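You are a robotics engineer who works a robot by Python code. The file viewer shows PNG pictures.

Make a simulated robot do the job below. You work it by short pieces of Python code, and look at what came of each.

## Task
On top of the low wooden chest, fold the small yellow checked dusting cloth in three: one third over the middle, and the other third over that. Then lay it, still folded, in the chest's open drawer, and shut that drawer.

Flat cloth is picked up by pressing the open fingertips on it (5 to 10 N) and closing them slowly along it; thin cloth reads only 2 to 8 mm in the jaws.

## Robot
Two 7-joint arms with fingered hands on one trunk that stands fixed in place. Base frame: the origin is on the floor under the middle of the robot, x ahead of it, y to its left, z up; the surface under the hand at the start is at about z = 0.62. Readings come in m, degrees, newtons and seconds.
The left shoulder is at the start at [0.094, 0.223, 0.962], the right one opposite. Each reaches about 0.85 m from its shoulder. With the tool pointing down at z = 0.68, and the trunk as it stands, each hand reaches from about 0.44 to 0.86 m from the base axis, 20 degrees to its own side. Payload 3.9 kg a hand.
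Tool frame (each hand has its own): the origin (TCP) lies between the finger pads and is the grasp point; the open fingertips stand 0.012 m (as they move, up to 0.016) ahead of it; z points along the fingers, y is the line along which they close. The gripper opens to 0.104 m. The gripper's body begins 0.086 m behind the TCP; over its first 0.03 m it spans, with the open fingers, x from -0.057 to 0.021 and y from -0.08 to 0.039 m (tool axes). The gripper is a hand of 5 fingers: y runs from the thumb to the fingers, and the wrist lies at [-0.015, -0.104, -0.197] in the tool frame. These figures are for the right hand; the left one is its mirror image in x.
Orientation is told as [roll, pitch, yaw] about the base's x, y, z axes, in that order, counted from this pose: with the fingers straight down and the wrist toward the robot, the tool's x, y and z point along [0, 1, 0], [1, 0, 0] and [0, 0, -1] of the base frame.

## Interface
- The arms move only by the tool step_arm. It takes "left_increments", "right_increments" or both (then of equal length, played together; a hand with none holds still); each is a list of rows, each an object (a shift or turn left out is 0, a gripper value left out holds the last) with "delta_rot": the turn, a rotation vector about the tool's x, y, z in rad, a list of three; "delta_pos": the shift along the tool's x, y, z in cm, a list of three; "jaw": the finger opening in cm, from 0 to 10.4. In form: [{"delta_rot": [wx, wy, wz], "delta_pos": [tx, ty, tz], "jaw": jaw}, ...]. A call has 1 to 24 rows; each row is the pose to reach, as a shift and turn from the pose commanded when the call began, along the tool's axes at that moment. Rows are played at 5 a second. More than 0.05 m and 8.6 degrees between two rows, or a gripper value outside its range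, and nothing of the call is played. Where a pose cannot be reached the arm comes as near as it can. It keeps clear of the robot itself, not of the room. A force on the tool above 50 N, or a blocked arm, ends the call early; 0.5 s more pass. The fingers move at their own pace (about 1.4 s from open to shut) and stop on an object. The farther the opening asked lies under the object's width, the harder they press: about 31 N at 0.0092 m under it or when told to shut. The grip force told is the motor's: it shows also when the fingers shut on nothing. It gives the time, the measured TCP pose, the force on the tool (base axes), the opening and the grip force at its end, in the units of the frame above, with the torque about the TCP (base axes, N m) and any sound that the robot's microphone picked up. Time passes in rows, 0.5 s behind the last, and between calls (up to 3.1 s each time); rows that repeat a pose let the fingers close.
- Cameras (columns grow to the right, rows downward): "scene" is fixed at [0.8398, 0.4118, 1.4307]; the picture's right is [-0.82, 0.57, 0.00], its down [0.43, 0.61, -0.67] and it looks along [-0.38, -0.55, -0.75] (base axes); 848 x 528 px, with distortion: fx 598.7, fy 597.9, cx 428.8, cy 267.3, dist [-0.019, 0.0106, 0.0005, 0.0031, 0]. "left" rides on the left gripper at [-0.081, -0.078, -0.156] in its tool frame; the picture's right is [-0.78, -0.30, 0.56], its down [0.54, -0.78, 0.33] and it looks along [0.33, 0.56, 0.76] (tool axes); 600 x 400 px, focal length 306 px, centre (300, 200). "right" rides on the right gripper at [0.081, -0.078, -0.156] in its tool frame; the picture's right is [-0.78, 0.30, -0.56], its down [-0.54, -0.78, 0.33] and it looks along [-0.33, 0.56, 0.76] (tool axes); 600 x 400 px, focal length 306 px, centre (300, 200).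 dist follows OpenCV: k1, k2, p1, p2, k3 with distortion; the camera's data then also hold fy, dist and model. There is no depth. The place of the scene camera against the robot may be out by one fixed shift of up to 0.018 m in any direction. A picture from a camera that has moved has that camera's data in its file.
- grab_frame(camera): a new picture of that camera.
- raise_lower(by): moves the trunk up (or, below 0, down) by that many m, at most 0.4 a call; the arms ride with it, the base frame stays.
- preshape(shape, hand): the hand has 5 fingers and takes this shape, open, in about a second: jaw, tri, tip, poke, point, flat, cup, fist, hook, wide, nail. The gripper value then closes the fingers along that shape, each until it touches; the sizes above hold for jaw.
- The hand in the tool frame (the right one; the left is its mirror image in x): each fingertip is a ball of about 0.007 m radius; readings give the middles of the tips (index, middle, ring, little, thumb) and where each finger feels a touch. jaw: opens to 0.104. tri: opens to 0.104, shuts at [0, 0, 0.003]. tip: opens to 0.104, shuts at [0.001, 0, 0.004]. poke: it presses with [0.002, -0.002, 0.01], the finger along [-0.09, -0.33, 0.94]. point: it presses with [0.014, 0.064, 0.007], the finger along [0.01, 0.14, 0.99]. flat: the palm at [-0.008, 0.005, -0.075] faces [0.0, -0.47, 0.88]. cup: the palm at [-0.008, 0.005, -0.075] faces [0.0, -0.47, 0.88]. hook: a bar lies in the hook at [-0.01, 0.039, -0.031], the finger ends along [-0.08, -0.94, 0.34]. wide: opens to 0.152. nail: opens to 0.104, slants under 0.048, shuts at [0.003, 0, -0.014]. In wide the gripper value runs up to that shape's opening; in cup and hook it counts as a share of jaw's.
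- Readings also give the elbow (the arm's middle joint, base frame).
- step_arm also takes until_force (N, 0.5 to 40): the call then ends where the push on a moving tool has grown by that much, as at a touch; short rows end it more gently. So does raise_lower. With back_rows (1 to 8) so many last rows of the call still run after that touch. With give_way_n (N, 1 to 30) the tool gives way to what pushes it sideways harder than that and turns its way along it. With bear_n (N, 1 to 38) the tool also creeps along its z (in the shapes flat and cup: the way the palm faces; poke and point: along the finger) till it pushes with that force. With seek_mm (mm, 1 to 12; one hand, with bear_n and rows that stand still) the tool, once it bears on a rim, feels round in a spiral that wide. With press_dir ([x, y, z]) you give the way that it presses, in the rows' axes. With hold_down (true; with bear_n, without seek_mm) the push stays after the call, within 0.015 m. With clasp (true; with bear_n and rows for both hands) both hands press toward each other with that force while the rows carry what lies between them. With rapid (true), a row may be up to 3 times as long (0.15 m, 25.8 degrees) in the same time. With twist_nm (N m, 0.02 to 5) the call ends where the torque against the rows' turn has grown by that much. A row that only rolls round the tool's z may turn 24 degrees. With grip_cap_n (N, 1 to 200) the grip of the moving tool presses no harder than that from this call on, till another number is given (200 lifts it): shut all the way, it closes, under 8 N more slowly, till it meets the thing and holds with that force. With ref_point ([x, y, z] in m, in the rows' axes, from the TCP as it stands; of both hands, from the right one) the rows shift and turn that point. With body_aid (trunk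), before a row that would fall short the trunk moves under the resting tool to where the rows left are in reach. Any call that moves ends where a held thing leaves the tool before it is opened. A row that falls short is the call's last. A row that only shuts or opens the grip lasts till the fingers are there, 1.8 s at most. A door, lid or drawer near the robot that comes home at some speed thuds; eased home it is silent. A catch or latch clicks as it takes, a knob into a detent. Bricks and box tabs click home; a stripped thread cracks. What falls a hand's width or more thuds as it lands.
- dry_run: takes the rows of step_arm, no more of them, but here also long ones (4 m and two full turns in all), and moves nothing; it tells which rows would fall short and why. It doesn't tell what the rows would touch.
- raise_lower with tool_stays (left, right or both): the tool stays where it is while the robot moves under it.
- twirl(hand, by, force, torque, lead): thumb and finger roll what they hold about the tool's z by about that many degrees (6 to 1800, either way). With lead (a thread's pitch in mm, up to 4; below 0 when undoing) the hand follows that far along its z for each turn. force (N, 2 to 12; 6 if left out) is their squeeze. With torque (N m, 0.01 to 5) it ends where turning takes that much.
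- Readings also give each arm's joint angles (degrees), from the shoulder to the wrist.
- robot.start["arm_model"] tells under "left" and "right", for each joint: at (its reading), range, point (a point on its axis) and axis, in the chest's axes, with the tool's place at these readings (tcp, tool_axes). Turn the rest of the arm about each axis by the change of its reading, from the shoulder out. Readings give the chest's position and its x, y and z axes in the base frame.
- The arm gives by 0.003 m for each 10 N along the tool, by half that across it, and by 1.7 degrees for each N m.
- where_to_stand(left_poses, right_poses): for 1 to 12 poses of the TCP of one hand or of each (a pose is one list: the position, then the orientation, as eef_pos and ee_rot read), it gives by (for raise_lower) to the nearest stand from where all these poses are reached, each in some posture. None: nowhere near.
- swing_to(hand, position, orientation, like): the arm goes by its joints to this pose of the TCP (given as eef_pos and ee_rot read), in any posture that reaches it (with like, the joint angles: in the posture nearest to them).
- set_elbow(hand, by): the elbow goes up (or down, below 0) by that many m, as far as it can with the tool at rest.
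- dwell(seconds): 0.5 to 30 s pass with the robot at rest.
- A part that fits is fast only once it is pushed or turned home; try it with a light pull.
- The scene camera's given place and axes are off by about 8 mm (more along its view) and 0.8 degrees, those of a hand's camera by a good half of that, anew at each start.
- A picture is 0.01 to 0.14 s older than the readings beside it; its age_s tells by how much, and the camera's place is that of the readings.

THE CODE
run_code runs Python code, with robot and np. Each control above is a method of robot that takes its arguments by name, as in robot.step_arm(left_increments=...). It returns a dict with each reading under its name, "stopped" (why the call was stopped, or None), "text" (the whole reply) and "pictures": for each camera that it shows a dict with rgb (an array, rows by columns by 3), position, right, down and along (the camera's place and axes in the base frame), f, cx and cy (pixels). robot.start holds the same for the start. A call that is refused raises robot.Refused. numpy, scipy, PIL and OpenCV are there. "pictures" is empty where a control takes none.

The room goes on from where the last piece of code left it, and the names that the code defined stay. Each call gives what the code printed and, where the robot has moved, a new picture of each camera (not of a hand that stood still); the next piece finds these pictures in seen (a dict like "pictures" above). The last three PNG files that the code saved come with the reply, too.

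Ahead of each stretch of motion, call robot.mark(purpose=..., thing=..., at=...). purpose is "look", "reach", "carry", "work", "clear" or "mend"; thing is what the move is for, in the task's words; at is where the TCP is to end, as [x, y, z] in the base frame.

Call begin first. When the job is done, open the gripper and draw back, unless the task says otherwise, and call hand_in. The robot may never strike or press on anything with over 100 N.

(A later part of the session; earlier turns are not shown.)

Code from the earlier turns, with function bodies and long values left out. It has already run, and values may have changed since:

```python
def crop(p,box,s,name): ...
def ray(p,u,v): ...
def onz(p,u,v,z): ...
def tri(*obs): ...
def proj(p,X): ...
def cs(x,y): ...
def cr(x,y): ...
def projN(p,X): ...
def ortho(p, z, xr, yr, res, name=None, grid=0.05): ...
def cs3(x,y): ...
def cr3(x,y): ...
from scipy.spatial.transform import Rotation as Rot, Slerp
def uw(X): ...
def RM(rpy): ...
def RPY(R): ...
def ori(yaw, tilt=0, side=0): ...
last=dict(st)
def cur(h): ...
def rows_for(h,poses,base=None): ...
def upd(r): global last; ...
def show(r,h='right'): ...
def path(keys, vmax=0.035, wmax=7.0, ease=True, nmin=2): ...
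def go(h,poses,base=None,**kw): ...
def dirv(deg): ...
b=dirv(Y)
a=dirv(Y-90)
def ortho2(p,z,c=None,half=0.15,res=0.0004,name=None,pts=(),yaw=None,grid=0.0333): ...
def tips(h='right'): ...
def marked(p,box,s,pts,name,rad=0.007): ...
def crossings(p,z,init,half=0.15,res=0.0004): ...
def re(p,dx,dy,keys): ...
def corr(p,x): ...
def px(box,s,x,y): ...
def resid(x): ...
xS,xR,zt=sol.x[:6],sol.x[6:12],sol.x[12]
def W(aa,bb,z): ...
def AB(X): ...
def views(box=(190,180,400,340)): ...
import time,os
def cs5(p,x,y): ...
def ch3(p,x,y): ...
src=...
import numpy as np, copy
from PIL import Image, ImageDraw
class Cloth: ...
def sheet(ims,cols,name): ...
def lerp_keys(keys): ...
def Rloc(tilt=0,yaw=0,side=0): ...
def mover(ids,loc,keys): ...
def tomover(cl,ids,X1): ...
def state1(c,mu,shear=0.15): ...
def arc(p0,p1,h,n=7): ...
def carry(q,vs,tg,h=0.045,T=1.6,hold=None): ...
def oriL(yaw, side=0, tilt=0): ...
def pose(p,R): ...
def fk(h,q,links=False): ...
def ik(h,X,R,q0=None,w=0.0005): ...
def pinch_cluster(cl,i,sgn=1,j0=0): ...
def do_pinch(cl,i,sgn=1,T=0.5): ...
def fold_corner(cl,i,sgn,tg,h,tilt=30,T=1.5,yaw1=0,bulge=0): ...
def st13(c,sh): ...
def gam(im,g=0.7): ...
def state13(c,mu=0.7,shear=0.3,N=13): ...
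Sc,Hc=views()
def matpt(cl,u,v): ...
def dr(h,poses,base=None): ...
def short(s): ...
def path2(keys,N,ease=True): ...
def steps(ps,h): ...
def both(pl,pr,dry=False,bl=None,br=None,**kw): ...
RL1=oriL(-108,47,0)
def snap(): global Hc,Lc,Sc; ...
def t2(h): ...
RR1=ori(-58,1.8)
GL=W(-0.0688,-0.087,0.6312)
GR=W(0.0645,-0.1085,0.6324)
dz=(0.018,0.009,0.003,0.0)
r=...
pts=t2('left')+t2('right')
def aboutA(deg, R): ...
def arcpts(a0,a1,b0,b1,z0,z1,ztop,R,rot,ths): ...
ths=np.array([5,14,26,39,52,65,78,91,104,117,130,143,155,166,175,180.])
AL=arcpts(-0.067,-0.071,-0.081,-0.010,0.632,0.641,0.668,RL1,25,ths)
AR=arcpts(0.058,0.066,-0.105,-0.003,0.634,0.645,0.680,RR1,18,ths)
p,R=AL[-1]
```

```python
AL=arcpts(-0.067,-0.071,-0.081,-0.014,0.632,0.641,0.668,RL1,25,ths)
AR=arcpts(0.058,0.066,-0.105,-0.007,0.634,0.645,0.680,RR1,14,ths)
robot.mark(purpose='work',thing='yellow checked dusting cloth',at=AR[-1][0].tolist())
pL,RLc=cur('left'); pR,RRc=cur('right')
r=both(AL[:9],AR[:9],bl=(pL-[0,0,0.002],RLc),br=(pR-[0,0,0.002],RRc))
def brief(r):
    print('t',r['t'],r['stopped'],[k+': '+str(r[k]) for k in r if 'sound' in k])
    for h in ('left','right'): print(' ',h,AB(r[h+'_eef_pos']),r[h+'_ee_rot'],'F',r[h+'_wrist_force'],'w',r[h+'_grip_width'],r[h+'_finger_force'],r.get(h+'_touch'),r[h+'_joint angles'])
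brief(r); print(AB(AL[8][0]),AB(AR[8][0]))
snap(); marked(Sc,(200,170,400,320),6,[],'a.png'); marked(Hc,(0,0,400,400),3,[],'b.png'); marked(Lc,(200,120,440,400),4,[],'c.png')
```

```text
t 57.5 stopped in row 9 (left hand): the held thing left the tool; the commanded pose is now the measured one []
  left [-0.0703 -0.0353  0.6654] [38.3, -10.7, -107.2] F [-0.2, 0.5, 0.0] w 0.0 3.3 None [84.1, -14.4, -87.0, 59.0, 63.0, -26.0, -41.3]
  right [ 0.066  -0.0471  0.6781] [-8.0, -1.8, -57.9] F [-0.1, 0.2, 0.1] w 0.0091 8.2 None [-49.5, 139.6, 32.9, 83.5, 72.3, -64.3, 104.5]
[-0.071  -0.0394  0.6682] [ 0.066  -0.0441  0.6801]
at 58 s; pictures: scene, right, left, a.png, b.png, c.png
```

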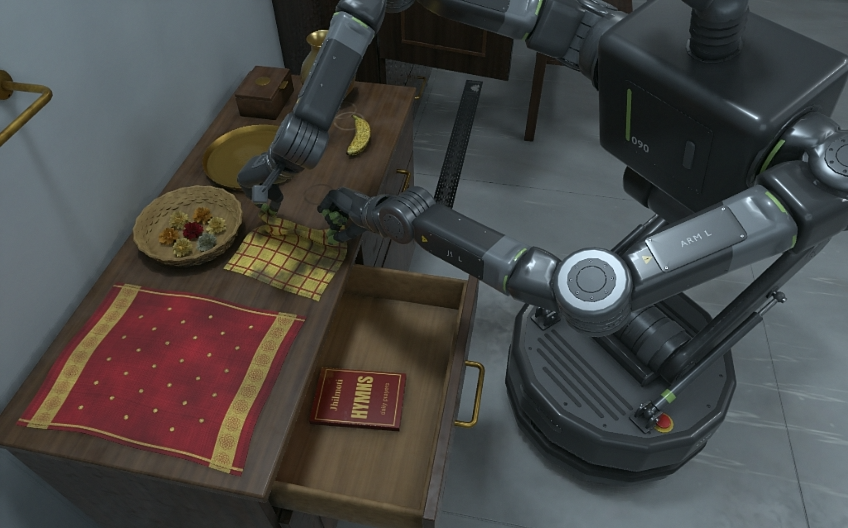

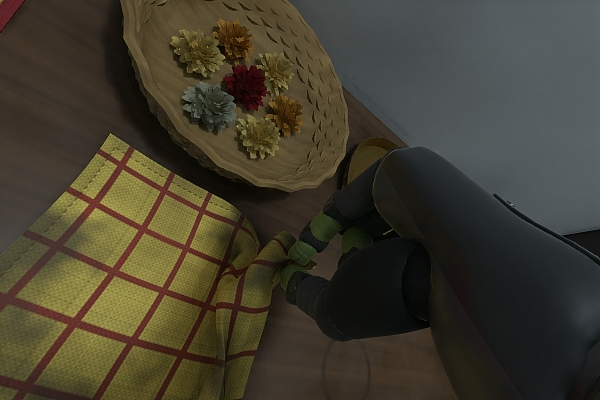

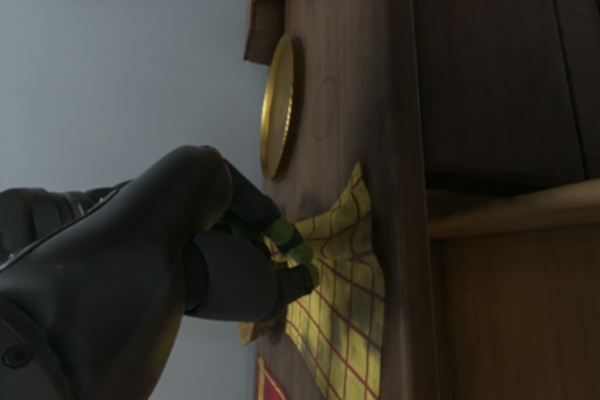

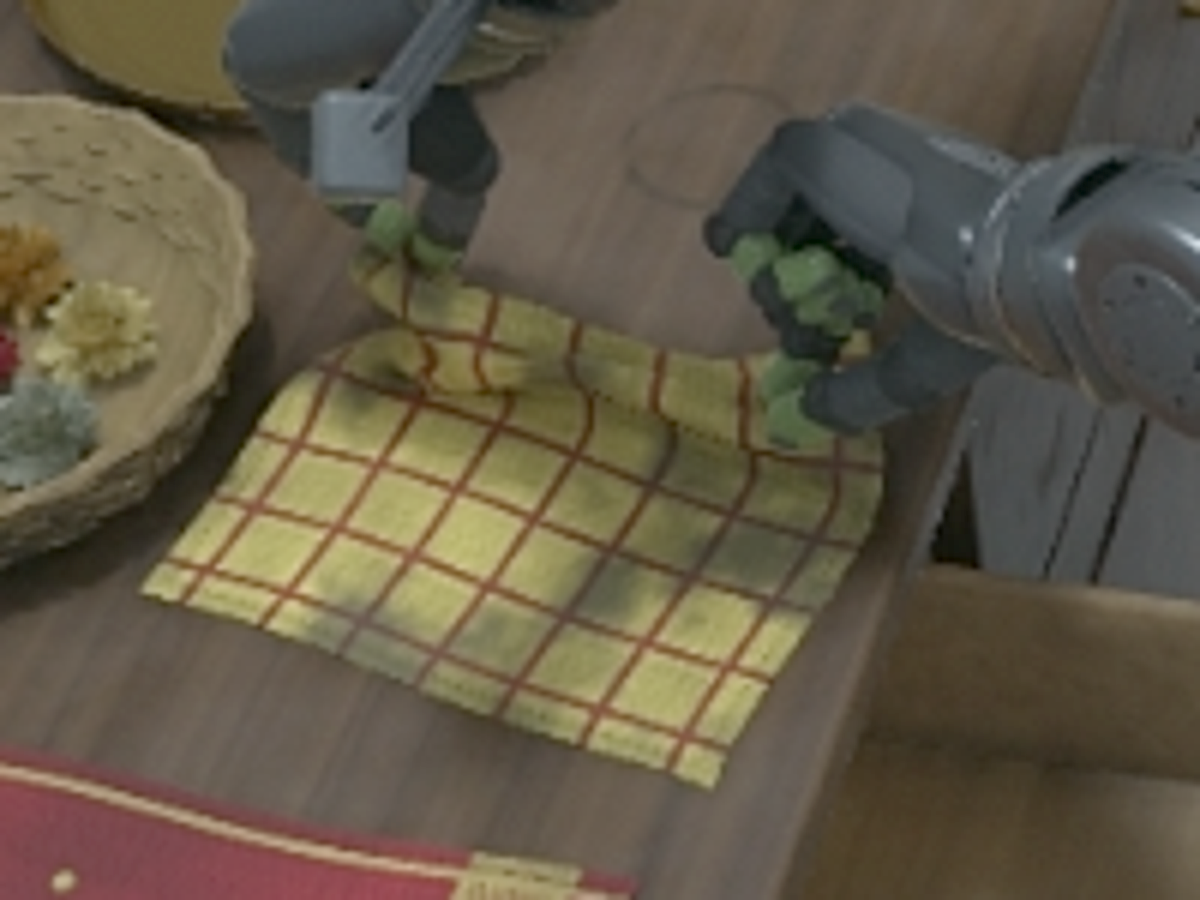

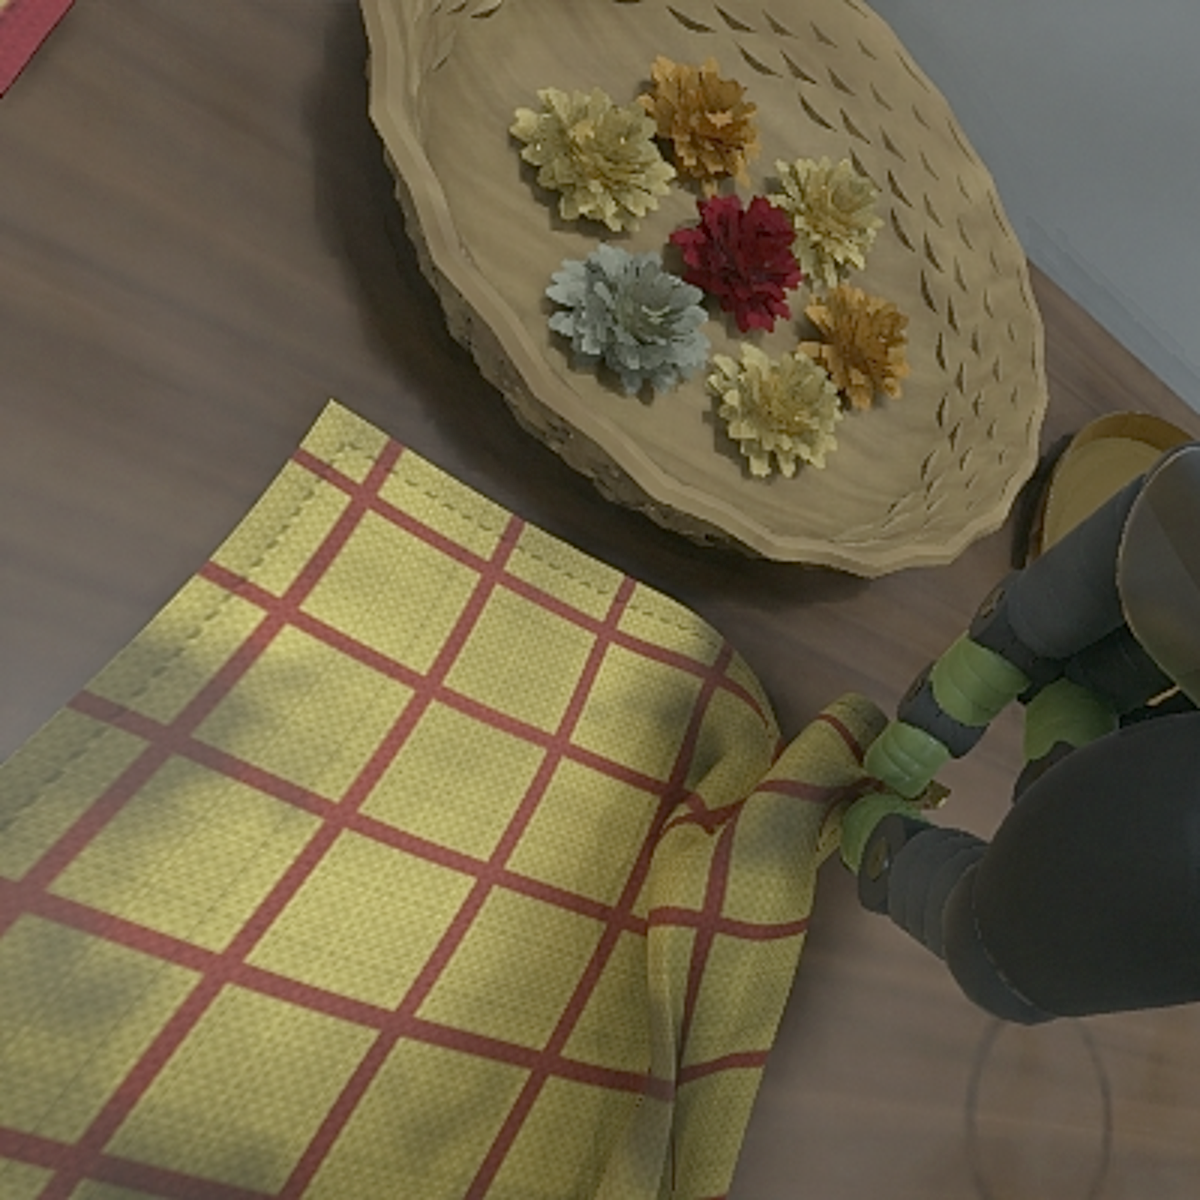

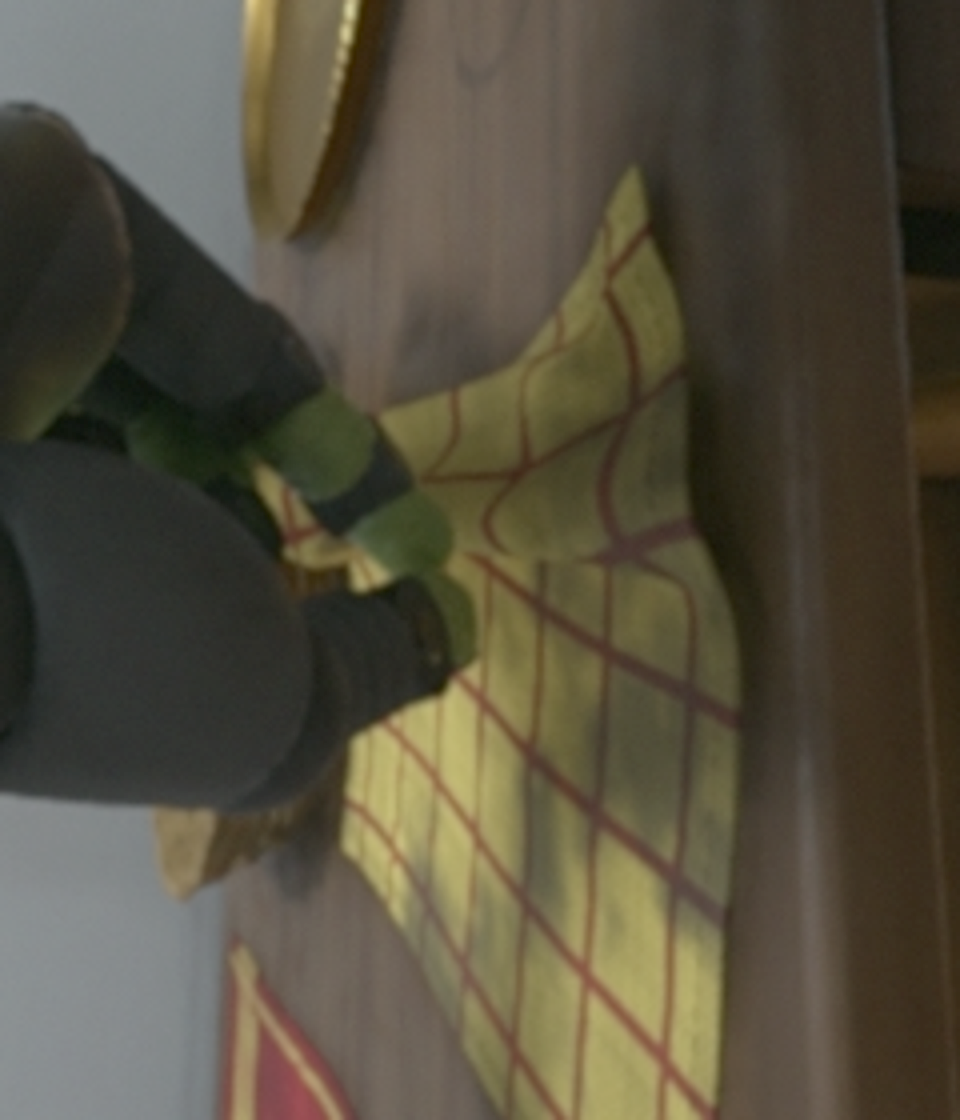

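```python
print(last['left_fingertips'],last['right_fingertips'])
# calibrate the left camera against the scene camera on flat cloth crossings
gam(ortho2(Lc,0.623,pts=t2('left'))).save('a.png'); gam(ortho2(Sc,0.623,pts=t2('left')+t2('right'))).save('b.png')
marked(Sc,(300,200,370,270),14,t2('left'),'c.png')
```

```text
[[-0.0006, 0.0064, 0.0047], [0.0091, -0.0029, -0.0478], [0.025, -0.0074, -0.0564], [0.0356, -0.0072, -0.0622], [0.0009, -0.008, 0.0022]] [[0.0008, 0.0075, 0.0031], [-0.0085, -0.0028, -0.0592], [-0.0253, -0.0041, -0.065], [-0.0365, -0.0048, -0.0709], [0.0016, -0.007, 0.0013]]
at 58 s; pictures: a.png, b.png, c.png
```

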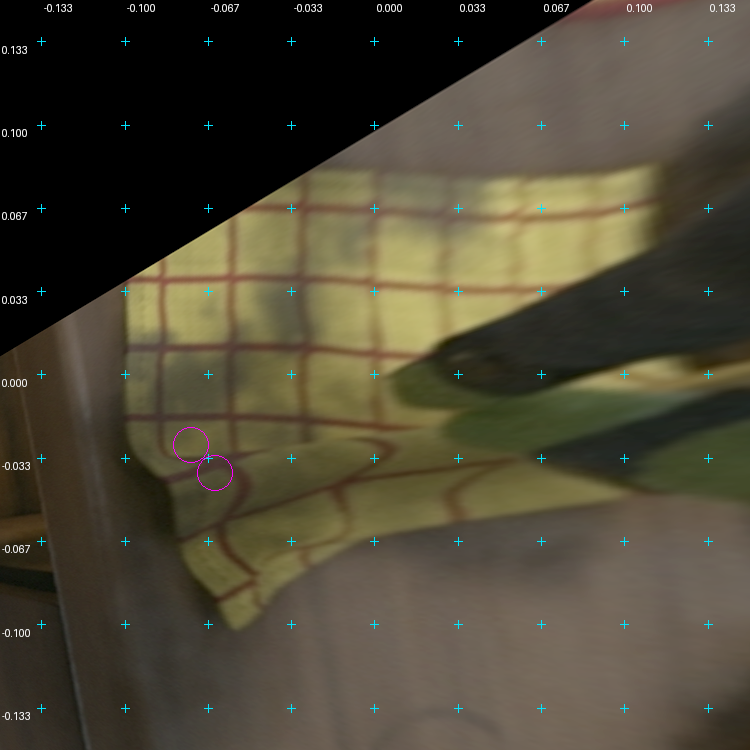

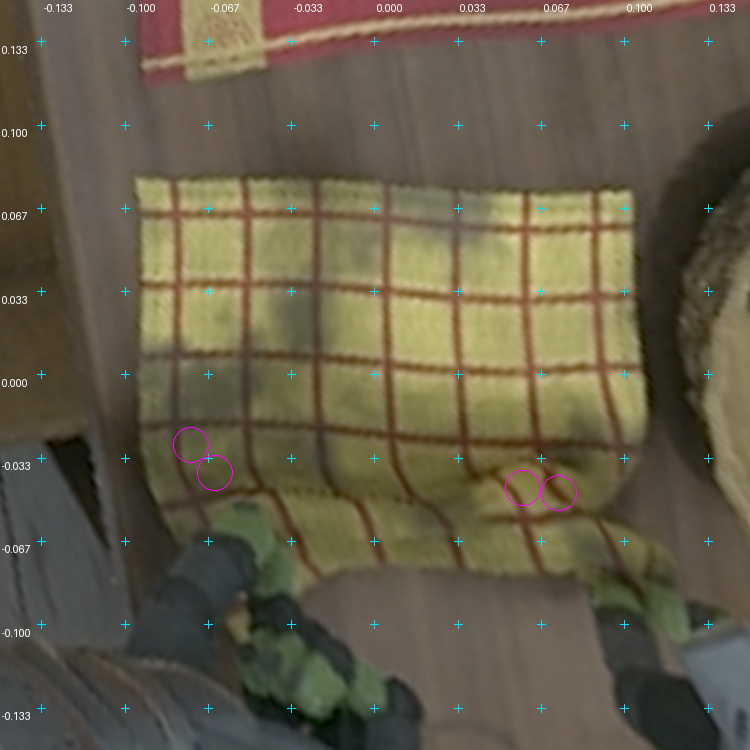

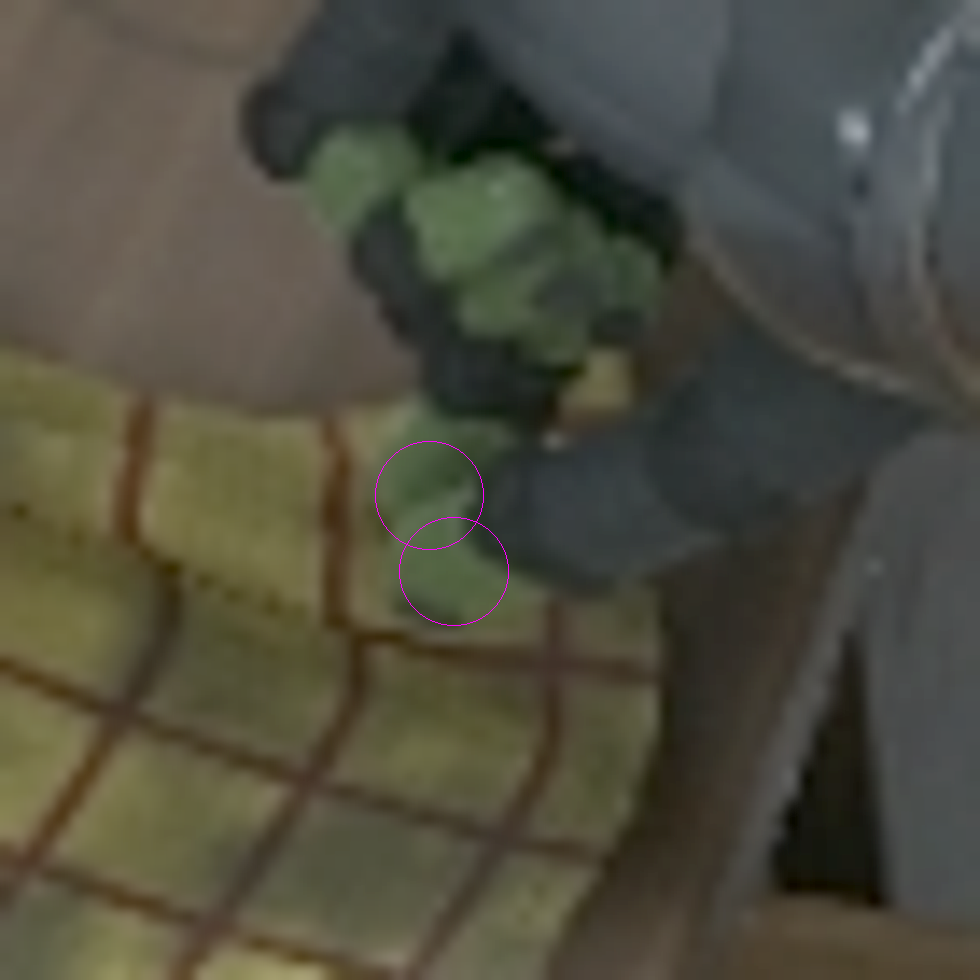

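```python
def tent(cl,vs,cen,T=0.5,extra=None):
    pass
def multi_pinch(cl,specs,T=0.5):
    # specs: (list of 3 vertex idx pairs, crest extra or None, keep (0..1: which end stays))
    G=[]
    for vs,ex,keep in specs:
        ids=np.array([cl.id(*v) for v in vs]); X0=cl.x[ids].copy(); d=X0[2]-X0[0]; Lh=np.linalg.norm(cl.uv[ids[1]]-cl.uv[ids[0]]); d[2]=0; d/=np.linalg.norm(d)
        c=X0[0]*(1-keep)+X0[2]*keep+d*0.005*(1-2*keep); c[2]=0.0015
        G.append((ids,X0,c-d*0.005,c+d*0.005,Lh,ex))
    def pin(t):
        I=[];X=[]
        for ids,X0,A,B,Lh,ex in G:
            p=X0[0]+(A-X0[0])*t; q=X0[2]+(B-X0[2])*t; w=np.linalg.norm(q-p); m=(p+q)/2; m[2]+=np.sqrt(max(Lh*Lh-w*w/4,1e-8))
            I+=list(ids);X+=[p,m,q]
        return np.array(I),np.array(X)
    cl.run(T,pin); Xe=pin(1.0); cl.run(0.15,lambda t:Xe)
    out=[]
    for ids,X0,A,B,Lh,ex in G:
        c=(A+B)/2; c[2]=0.011; out.append((ids,cl.x[ids]-c,c))
    return out
def fold2h(cl,gr,ends,tops,rots,T=1.6,sgn=1,n=9):
    ms=[]
    for (ids,loc,c),e,tp,ro in zip(gr,ends,tops,rots):
        ks=arc(c,e,tp-(c[2]+e[2])/2,n)
        for k_,k in enumerate(ks): k[3]=-sgn*ro*k_/(n-1)
        ms.append(mover(ids,loc,ks))
    def pin(t):
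        r=[m(t) for m in ms]; return np.concatenate([x[0] for x in r]),np.vstack([x[1] for x in r])
    cl.run(T,pin); return pin
def side(cl,txt='',size=300):
    im=Image.new('RGB',(size,size//2),(30,30,30)); d=ImageDraw.Draw(im); X=cl.x.reshape(cl.N,cl.N,3)
    for i,col in ((0,(255,80,80)),(cl.N//2,(255,255,0)),(cl.N-1,(80,160,255))):
        d.line([(size/2+p[1]*size/0.25,size/2-10-p[2]*size/0.25) for p in X[i]],fill=col)
    d.text((3,3),txt); return im
def tile(*ims):
    S_=Image.new('RGB',(300,sum(i.height for i in ims))); y=0
    for i in ims: S_.paste(i,(0,y)); y+=i.height
    return S_
def mk(c,mu=0.3): return Cloth(N=13,c=c,mu=mu,muc=0.4,o=(-0.093,-0.125),shear=0.3)
ims=[];t0=time.time()
perp=lambda i:([(i,0),(i,1),(i,2)],None,0.7)
alongF=([(10,0),(11,0),(12,0)],None,0.2); alongN=([(0,0),(1,0),(2,0)],None,0.8); anti=([(2,0),(1,1),(0,2)],None,0.7)
for c in (0.010,0.013):
    for nm,sp_,eb,rots in (('perp/perp',[perp(1),perp(11)],(-0.012,-0.012),(25,25)),('perp/along',[perp(1),alongF],(-0.012,-0.005),(25,14)),('perp/along short',[perp(1),alongF],(-0.018,-0.02),(25,14)),('along/along',[alongN,alongF],(-0.005,-0.005),(25,14)),('anti/along',[anti,alongF],(-0.012,-0.005),(25,14))):
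        q=mk(c); gr=multi_pinch(q,sp_)
        fold2h(q,gr,[(g[2][0],e,0.02) for g,e in zip(gr,eb)],(0.05,0.055),rots)
        s1=side(q,f'{c} {nm} held'); q.run(0.7); ims.append(tile(s1,side(q,'released'),q.draw()))
    print(time.time()-t0)
sheet(ims,5,'a.png')
```

```text
22.366498708724976
44.34499907493591
at 58 s; pictures: a.png
```

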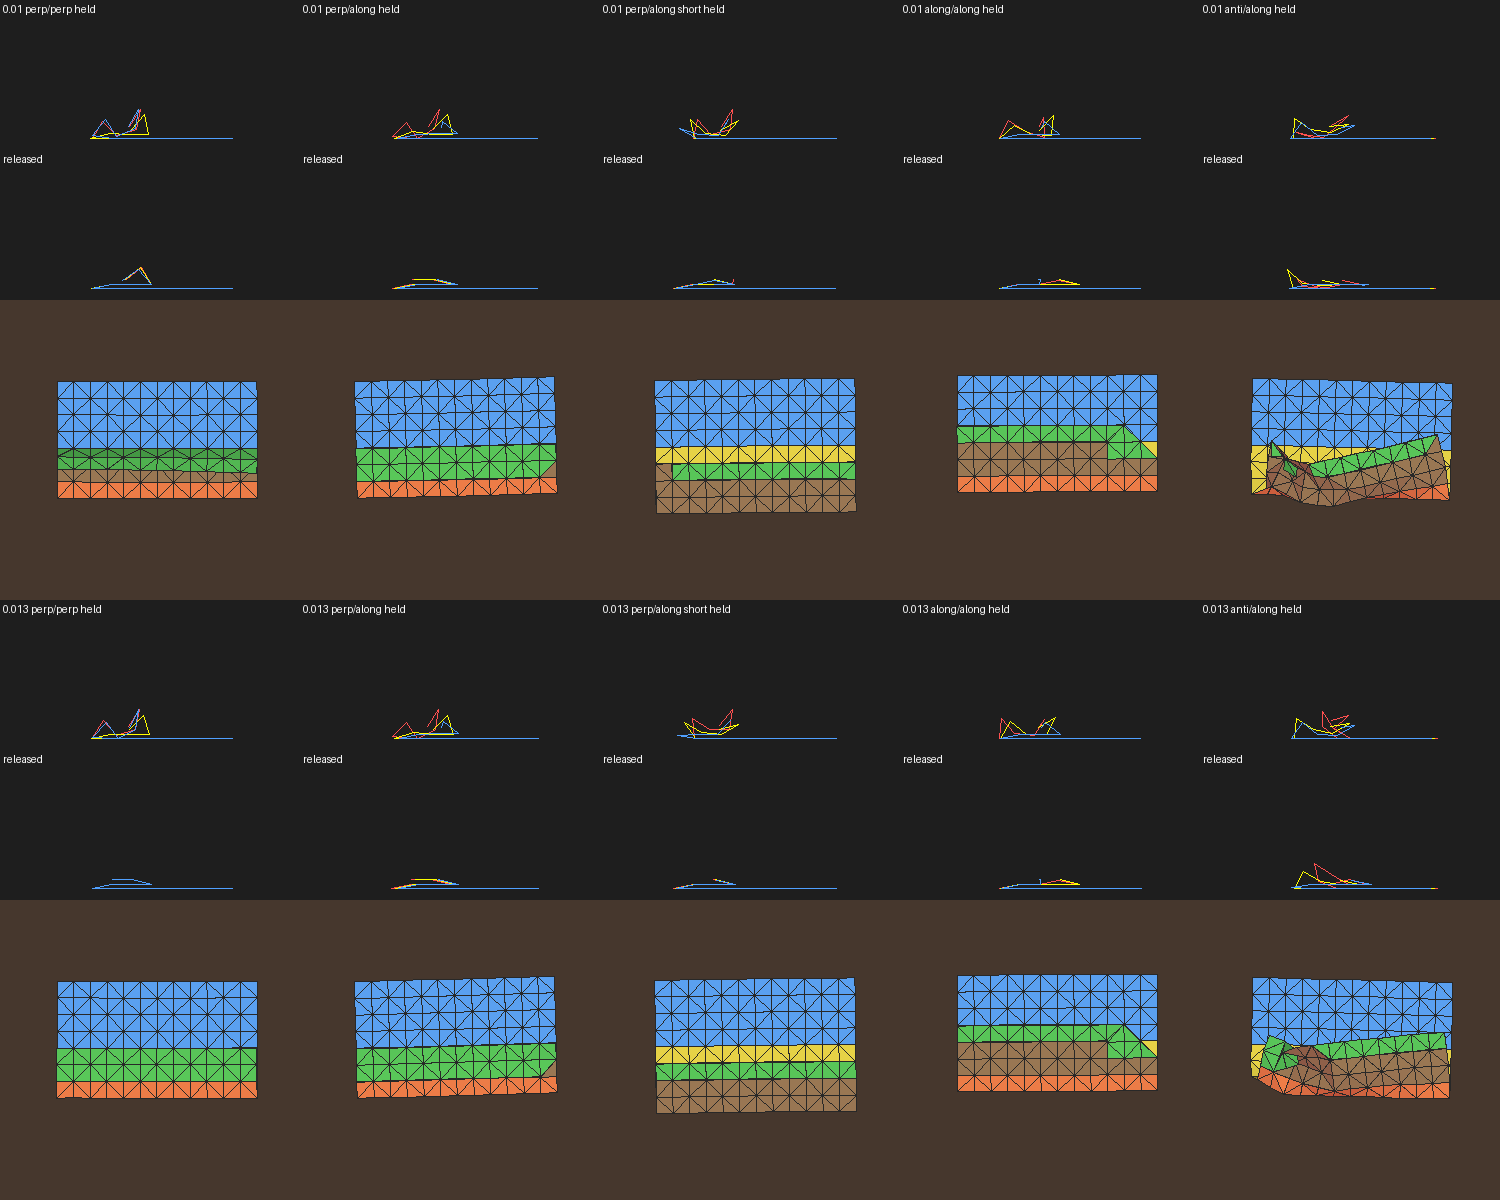

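```python
src3=src.replace("if k%3==0: Fc=s.contact()","if k%2==0: Fc=s.contact()").replace("sp_*120","sp_*80").replace("s.th=0.003","s.th=0.004").replace("4e4*(s.th-dd)-40*vn","2e4*(s.th-dd)-40*vn").replace("-6*s.v","-2*s.v").replace("0.01*s.v","0.004*s.v")
src3=src3.replace("s.pins={};","s.AB=sp.vstack([A,B]).tocsr(); s.ABt=s.AB.T.tocsr(); s.kb=9.81*c**3/h**4; s.nl=True; s.pins={};")
src3=src3.replace("; F[:,2]-=9.81","; F[:,2]-=9.81\n            if s.nl:\n                sv=s.AB@s.x; th=2*np.arcsin(np.clip(np.sqrt(np.einsum('ij,ij->i',sv,sv))/(2*s.h),1e-4,0.997)); F-=s.ABt@(sv*(s.kb*(np.minimum(th/np.sin(th),10)-1))[:,None])")
exec(src3)
ims=[];t0=time.time()
for c in (0.009,0.012):
    for nm,sp_,eb,rots in (('perp/perp 25',[perp(1),perp(11)],(-0.012,-0.012),(25,25)),('perp/perp 55',[perp(1),perp(11)],(-0.012,-0.012),(55,45)),('perp/along',[perp(1),alongF],(-0.012,-0.005),(55,14)),('perp/along short',[perp(1),alongF],(-0.018,-0.02),(55,14)),('along/along 70',[alongN,alongF],(-0.005,-0.005),(70,70))):
        q=mk(c); gr=multi_pinch(q,sp_)
        fold2h(q,gr,[(g[2][0],e,0.028) for g,e in zip(gr,eb)],(0.05,0.055),rots)
        s1=side(q,f'{c} {nm} held'); q.run(0.7); ims.append(tile(s1,side(q,'released'),q.draw()))
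    print(time.time()-t0)
sheet(ims,5,'a.png')
```

```text
28.27915096282959
56.947099685668945
at 58 s; pictures: a.png
```

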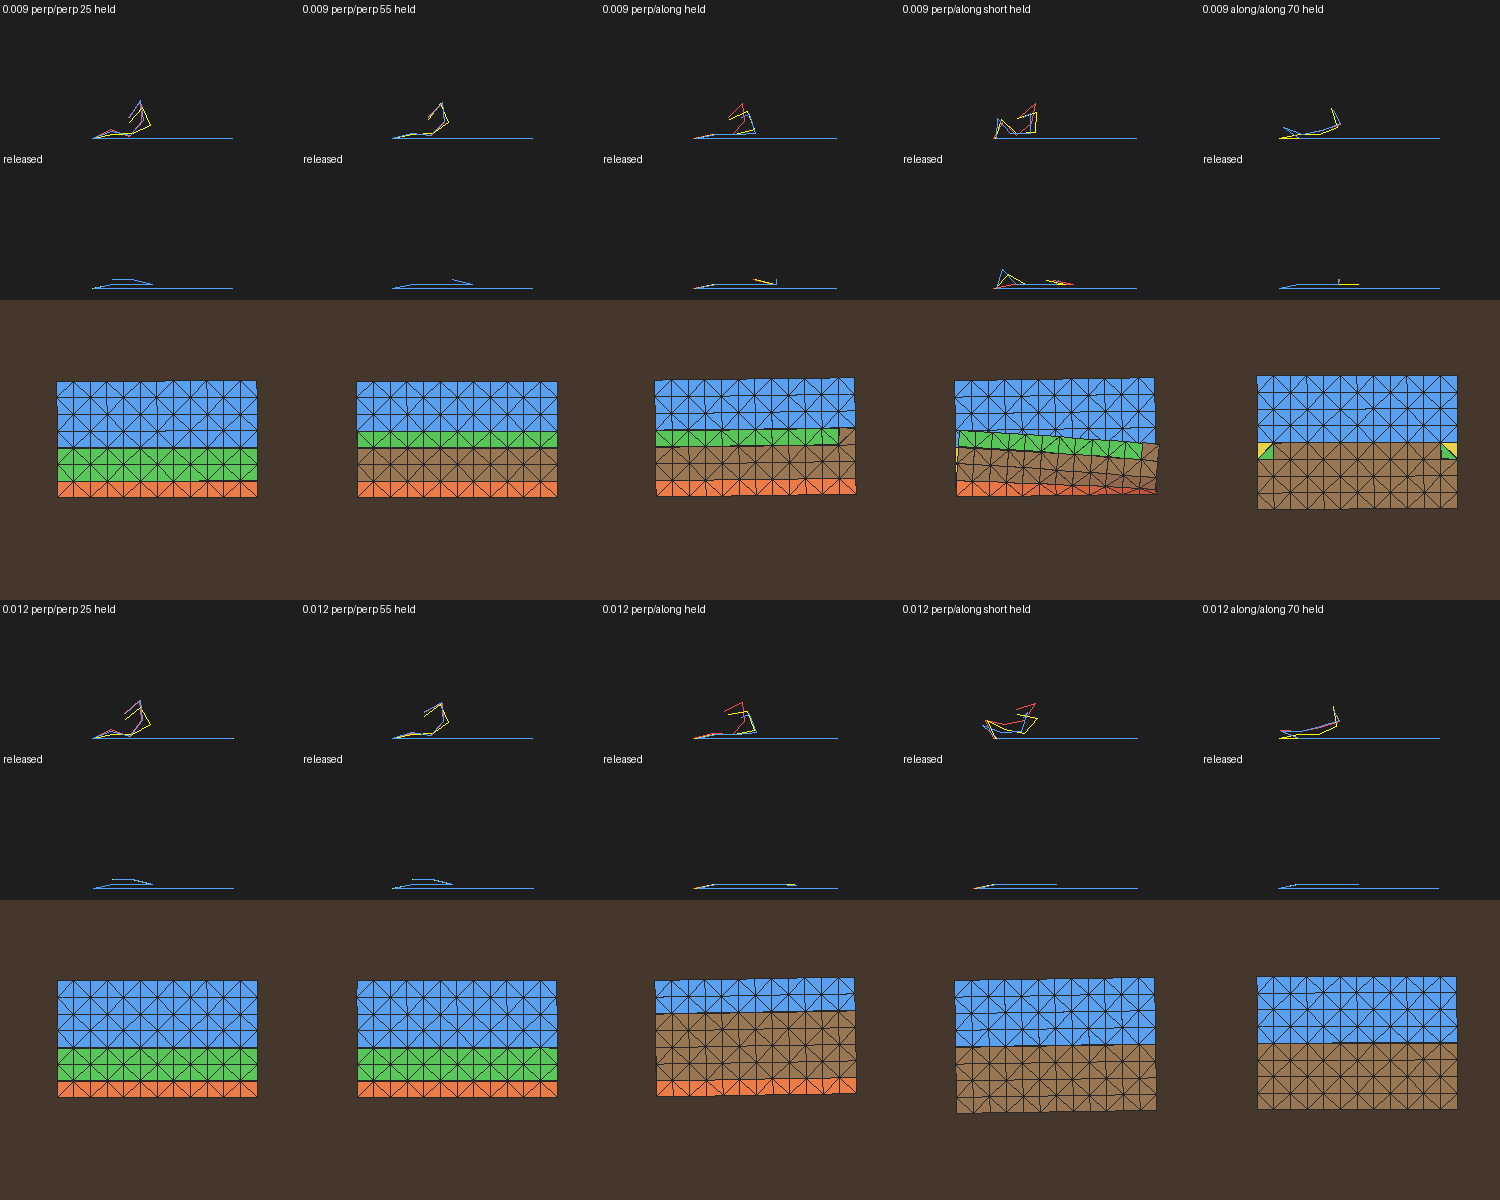

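```python
robot.mark(purpose='mend',thing='yellow checked dusting cloth',at=W(-0.069,-0.087,0.632).tolist())
pL,RLc=cur('left'); pR,RRc=cur('right')
RL1=oriL(-112,46,0)
pl=path2([(pL,RLc,1.0),(W(-0.073,-0.06,0.672),oriL(-110,43,4),3.0),(W(-0.071,-0.086,0.662),RL1,3.2)],7)
pr=path2([(pR,RRc,0),(W(0.060,-0.085,0.668),aboutA(2,RR1),0),(W(0.054,-0.108,0.641),aboutA(-8,RR1),0)],7)
pr=[q[:2] for q in pr]
tx=both(pl,pr,dry=True); print(tx.split('left fingertips')[0])
if 'every row' in tx:
    r=both(pl,pr); brief(r)
snap(); gam(ortho2(Sc,0.623,pts=t2('left')+t2('right'))).save('a.png'); marked(Sc,(200,170,400,320),6,[],'b.png'); marked(Lc,(200,120,440,400),4,t2('left'),'c.png')
```

```text
every row is in reach

t 59.5 None []
  left [-0.0713 -0.086   0.6627] [46.0, -0.3, -111.8] F [-0.6, 0.0, -0.3] w 0.0318 0.1 None [83.4, -19.7, -90.6, 62.5, 43.2, -32.7, -31.4]
  right [ 0.0533 -0.1067  0.6405] [8.1, -1.3, -58.3] F [-0.1, -0.5, -0.2] w 0.0091 8.0 None [-45.8, 120.6, 28.1, 101.5, 48.0, -54.5, 124.5]
at 59 s; pictures: scene, right, left, a.png, b.png, c.png
```

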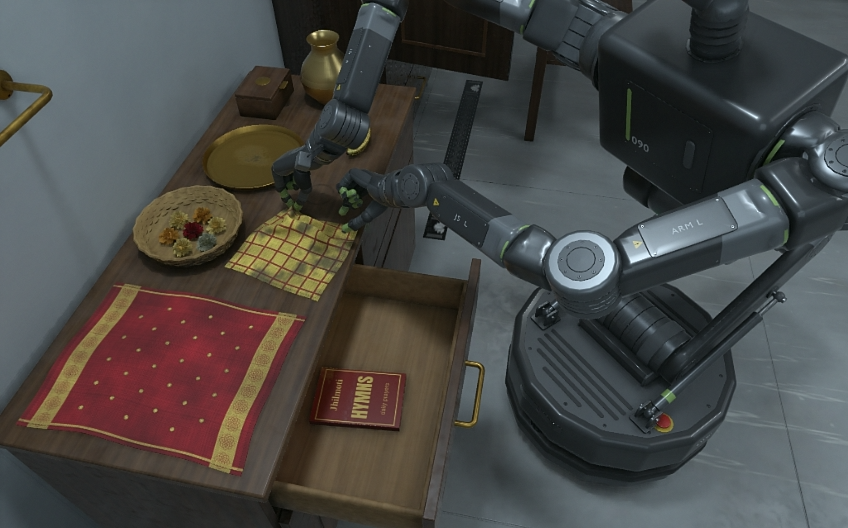

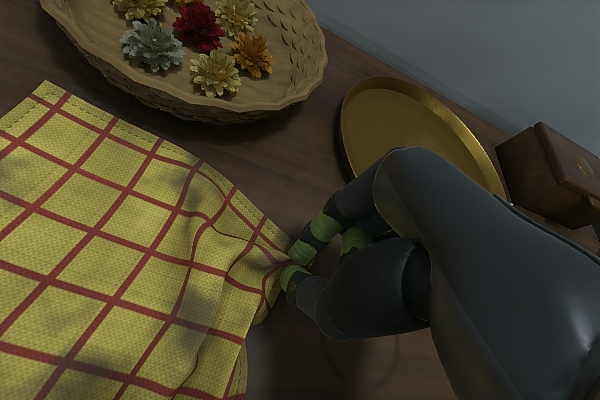

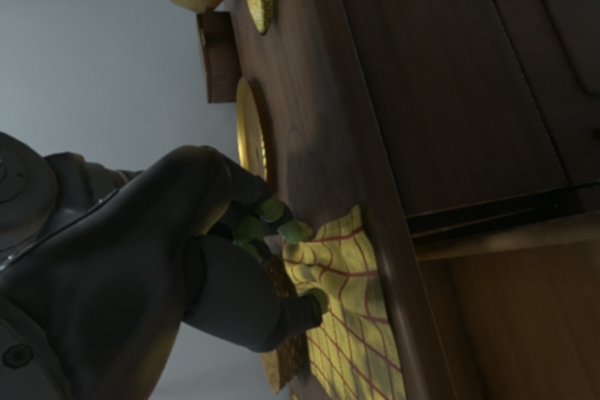

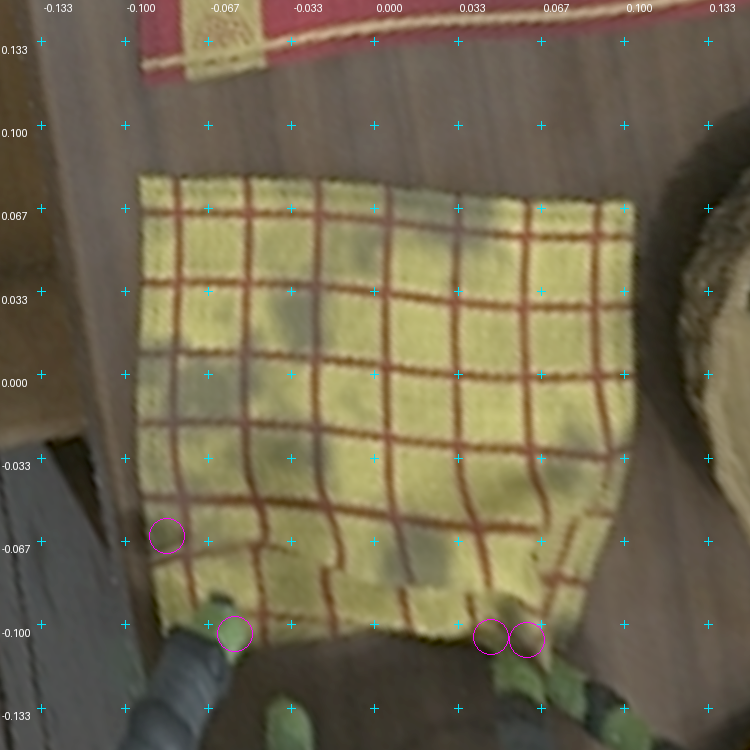

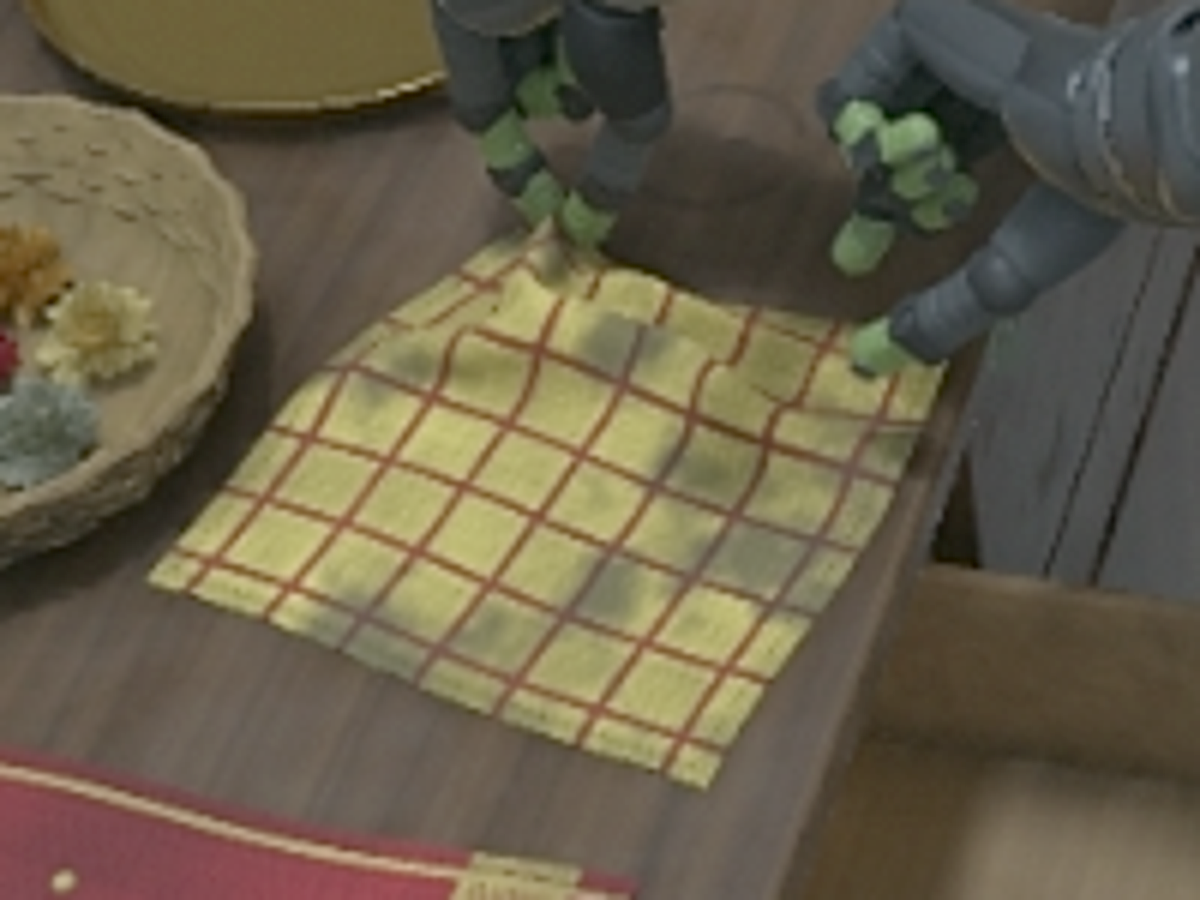

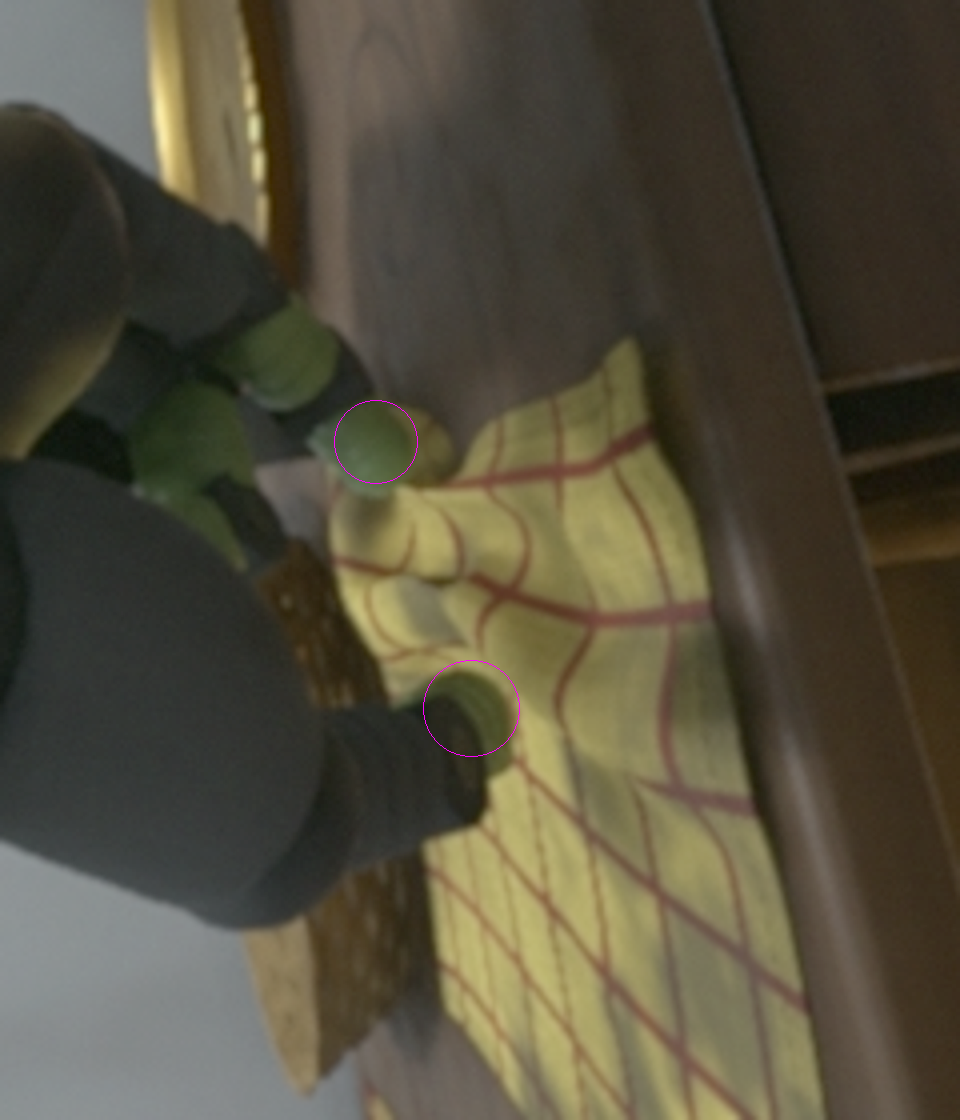

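```python
robot.mark(purpose='mend',thing='yellow checked dusting cloth',at=W(-0.069,-0.085,0.631).tolist())
GL=W(-0.0715,-0.0865,0.6312)
r=go('left',[(GL+[0,0,d],RL1,3.2) for d in (0.021,0.011,0.004,0.0)],grip_cap_n=10); brief(r)
if r['stopped'] is None:
    js=[3.2,3.2,3.2,2.8,2.4,2.0,1.6,1.2,0.8,0.4,0,0,0]
    dn=(RL1.T@np.array([0,0,-1.])).tolist()
    rl=[{'jaw':j,'delta_pos':[0,-0.4*(3.2-j)/3.2,0]} for j in js]
    r=upd(robot.step_arm(left_increments=rl,bear_n=6,press_dir=dn,grip_cap_n=10)); brief(r); print(r['left_fingertips'])
snap(); print([AB(q) for q in t2('left')+t2('right')]); marked(Sc,(200,170,400,320),6,[],'a.png'); marked(Lc,(240,190,380,330),7,[],'b.png'); marked(Hc,(100,150,400,400),4,[],'c.png')
```

```text
t 60.7 None []
  left [-0.0709 -0.0868  0.6316] [46.1, 0.3, -112.3] F [-0.5, 0.6, 0.8] w 0.0319 0.1 None [80.6, -20.8, -92.6, 58.1, 43.2, -29.1, -33.9]
  right [ 0.0535 -0.1068  0.6406] [8.1, -1.3, -58.3] F [-0.4, -0.4, 0.0] w 0.0091 7.6 None [-45.8, 120.6, 28.1, 101.5, 48.1, -54.5, 124.4]
t 64.1 None []
  left [-0.0713 -0.0878  0.6309] [46.4, -0.2, -112.5] F [-1.9, -0.2, 6.6] w 0.0102 10.4 [[-0.0053, 0.0096, 0.011], None, None, None, None] [80.3, -20.2, -92.5, 58.7, 42.9, -28.7, -33.9]
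  right [ 0.0534 -0.1068  0.6407] [8.1, -1.3, -58.3] F [0.6, -1.1, -0.1] w 0.0091 8.0 None [-46.0, 120.7, 28.1, 101.3, 48.1, -54.4, 124.4]
[[-0.0023, 0.0094, 0.0034], [0.0088, -0.003, -0.0597], [0.0252, -0.0046, -0.0662], [0.0366, -0.0059, -0.0699], [-0.0016, -0.0063, 0.0009]]
[array([-0.0654, -0.0953,  0.6269]), array([-0.0751, -0.0828,  0.6291]), array([ 0.061 , -0.106 ,  0.6379]), array([ 0.0465, -0.1047,  0.6395])]
at 64 s; pictures: scene, left, a.png, b.png, c.png
```

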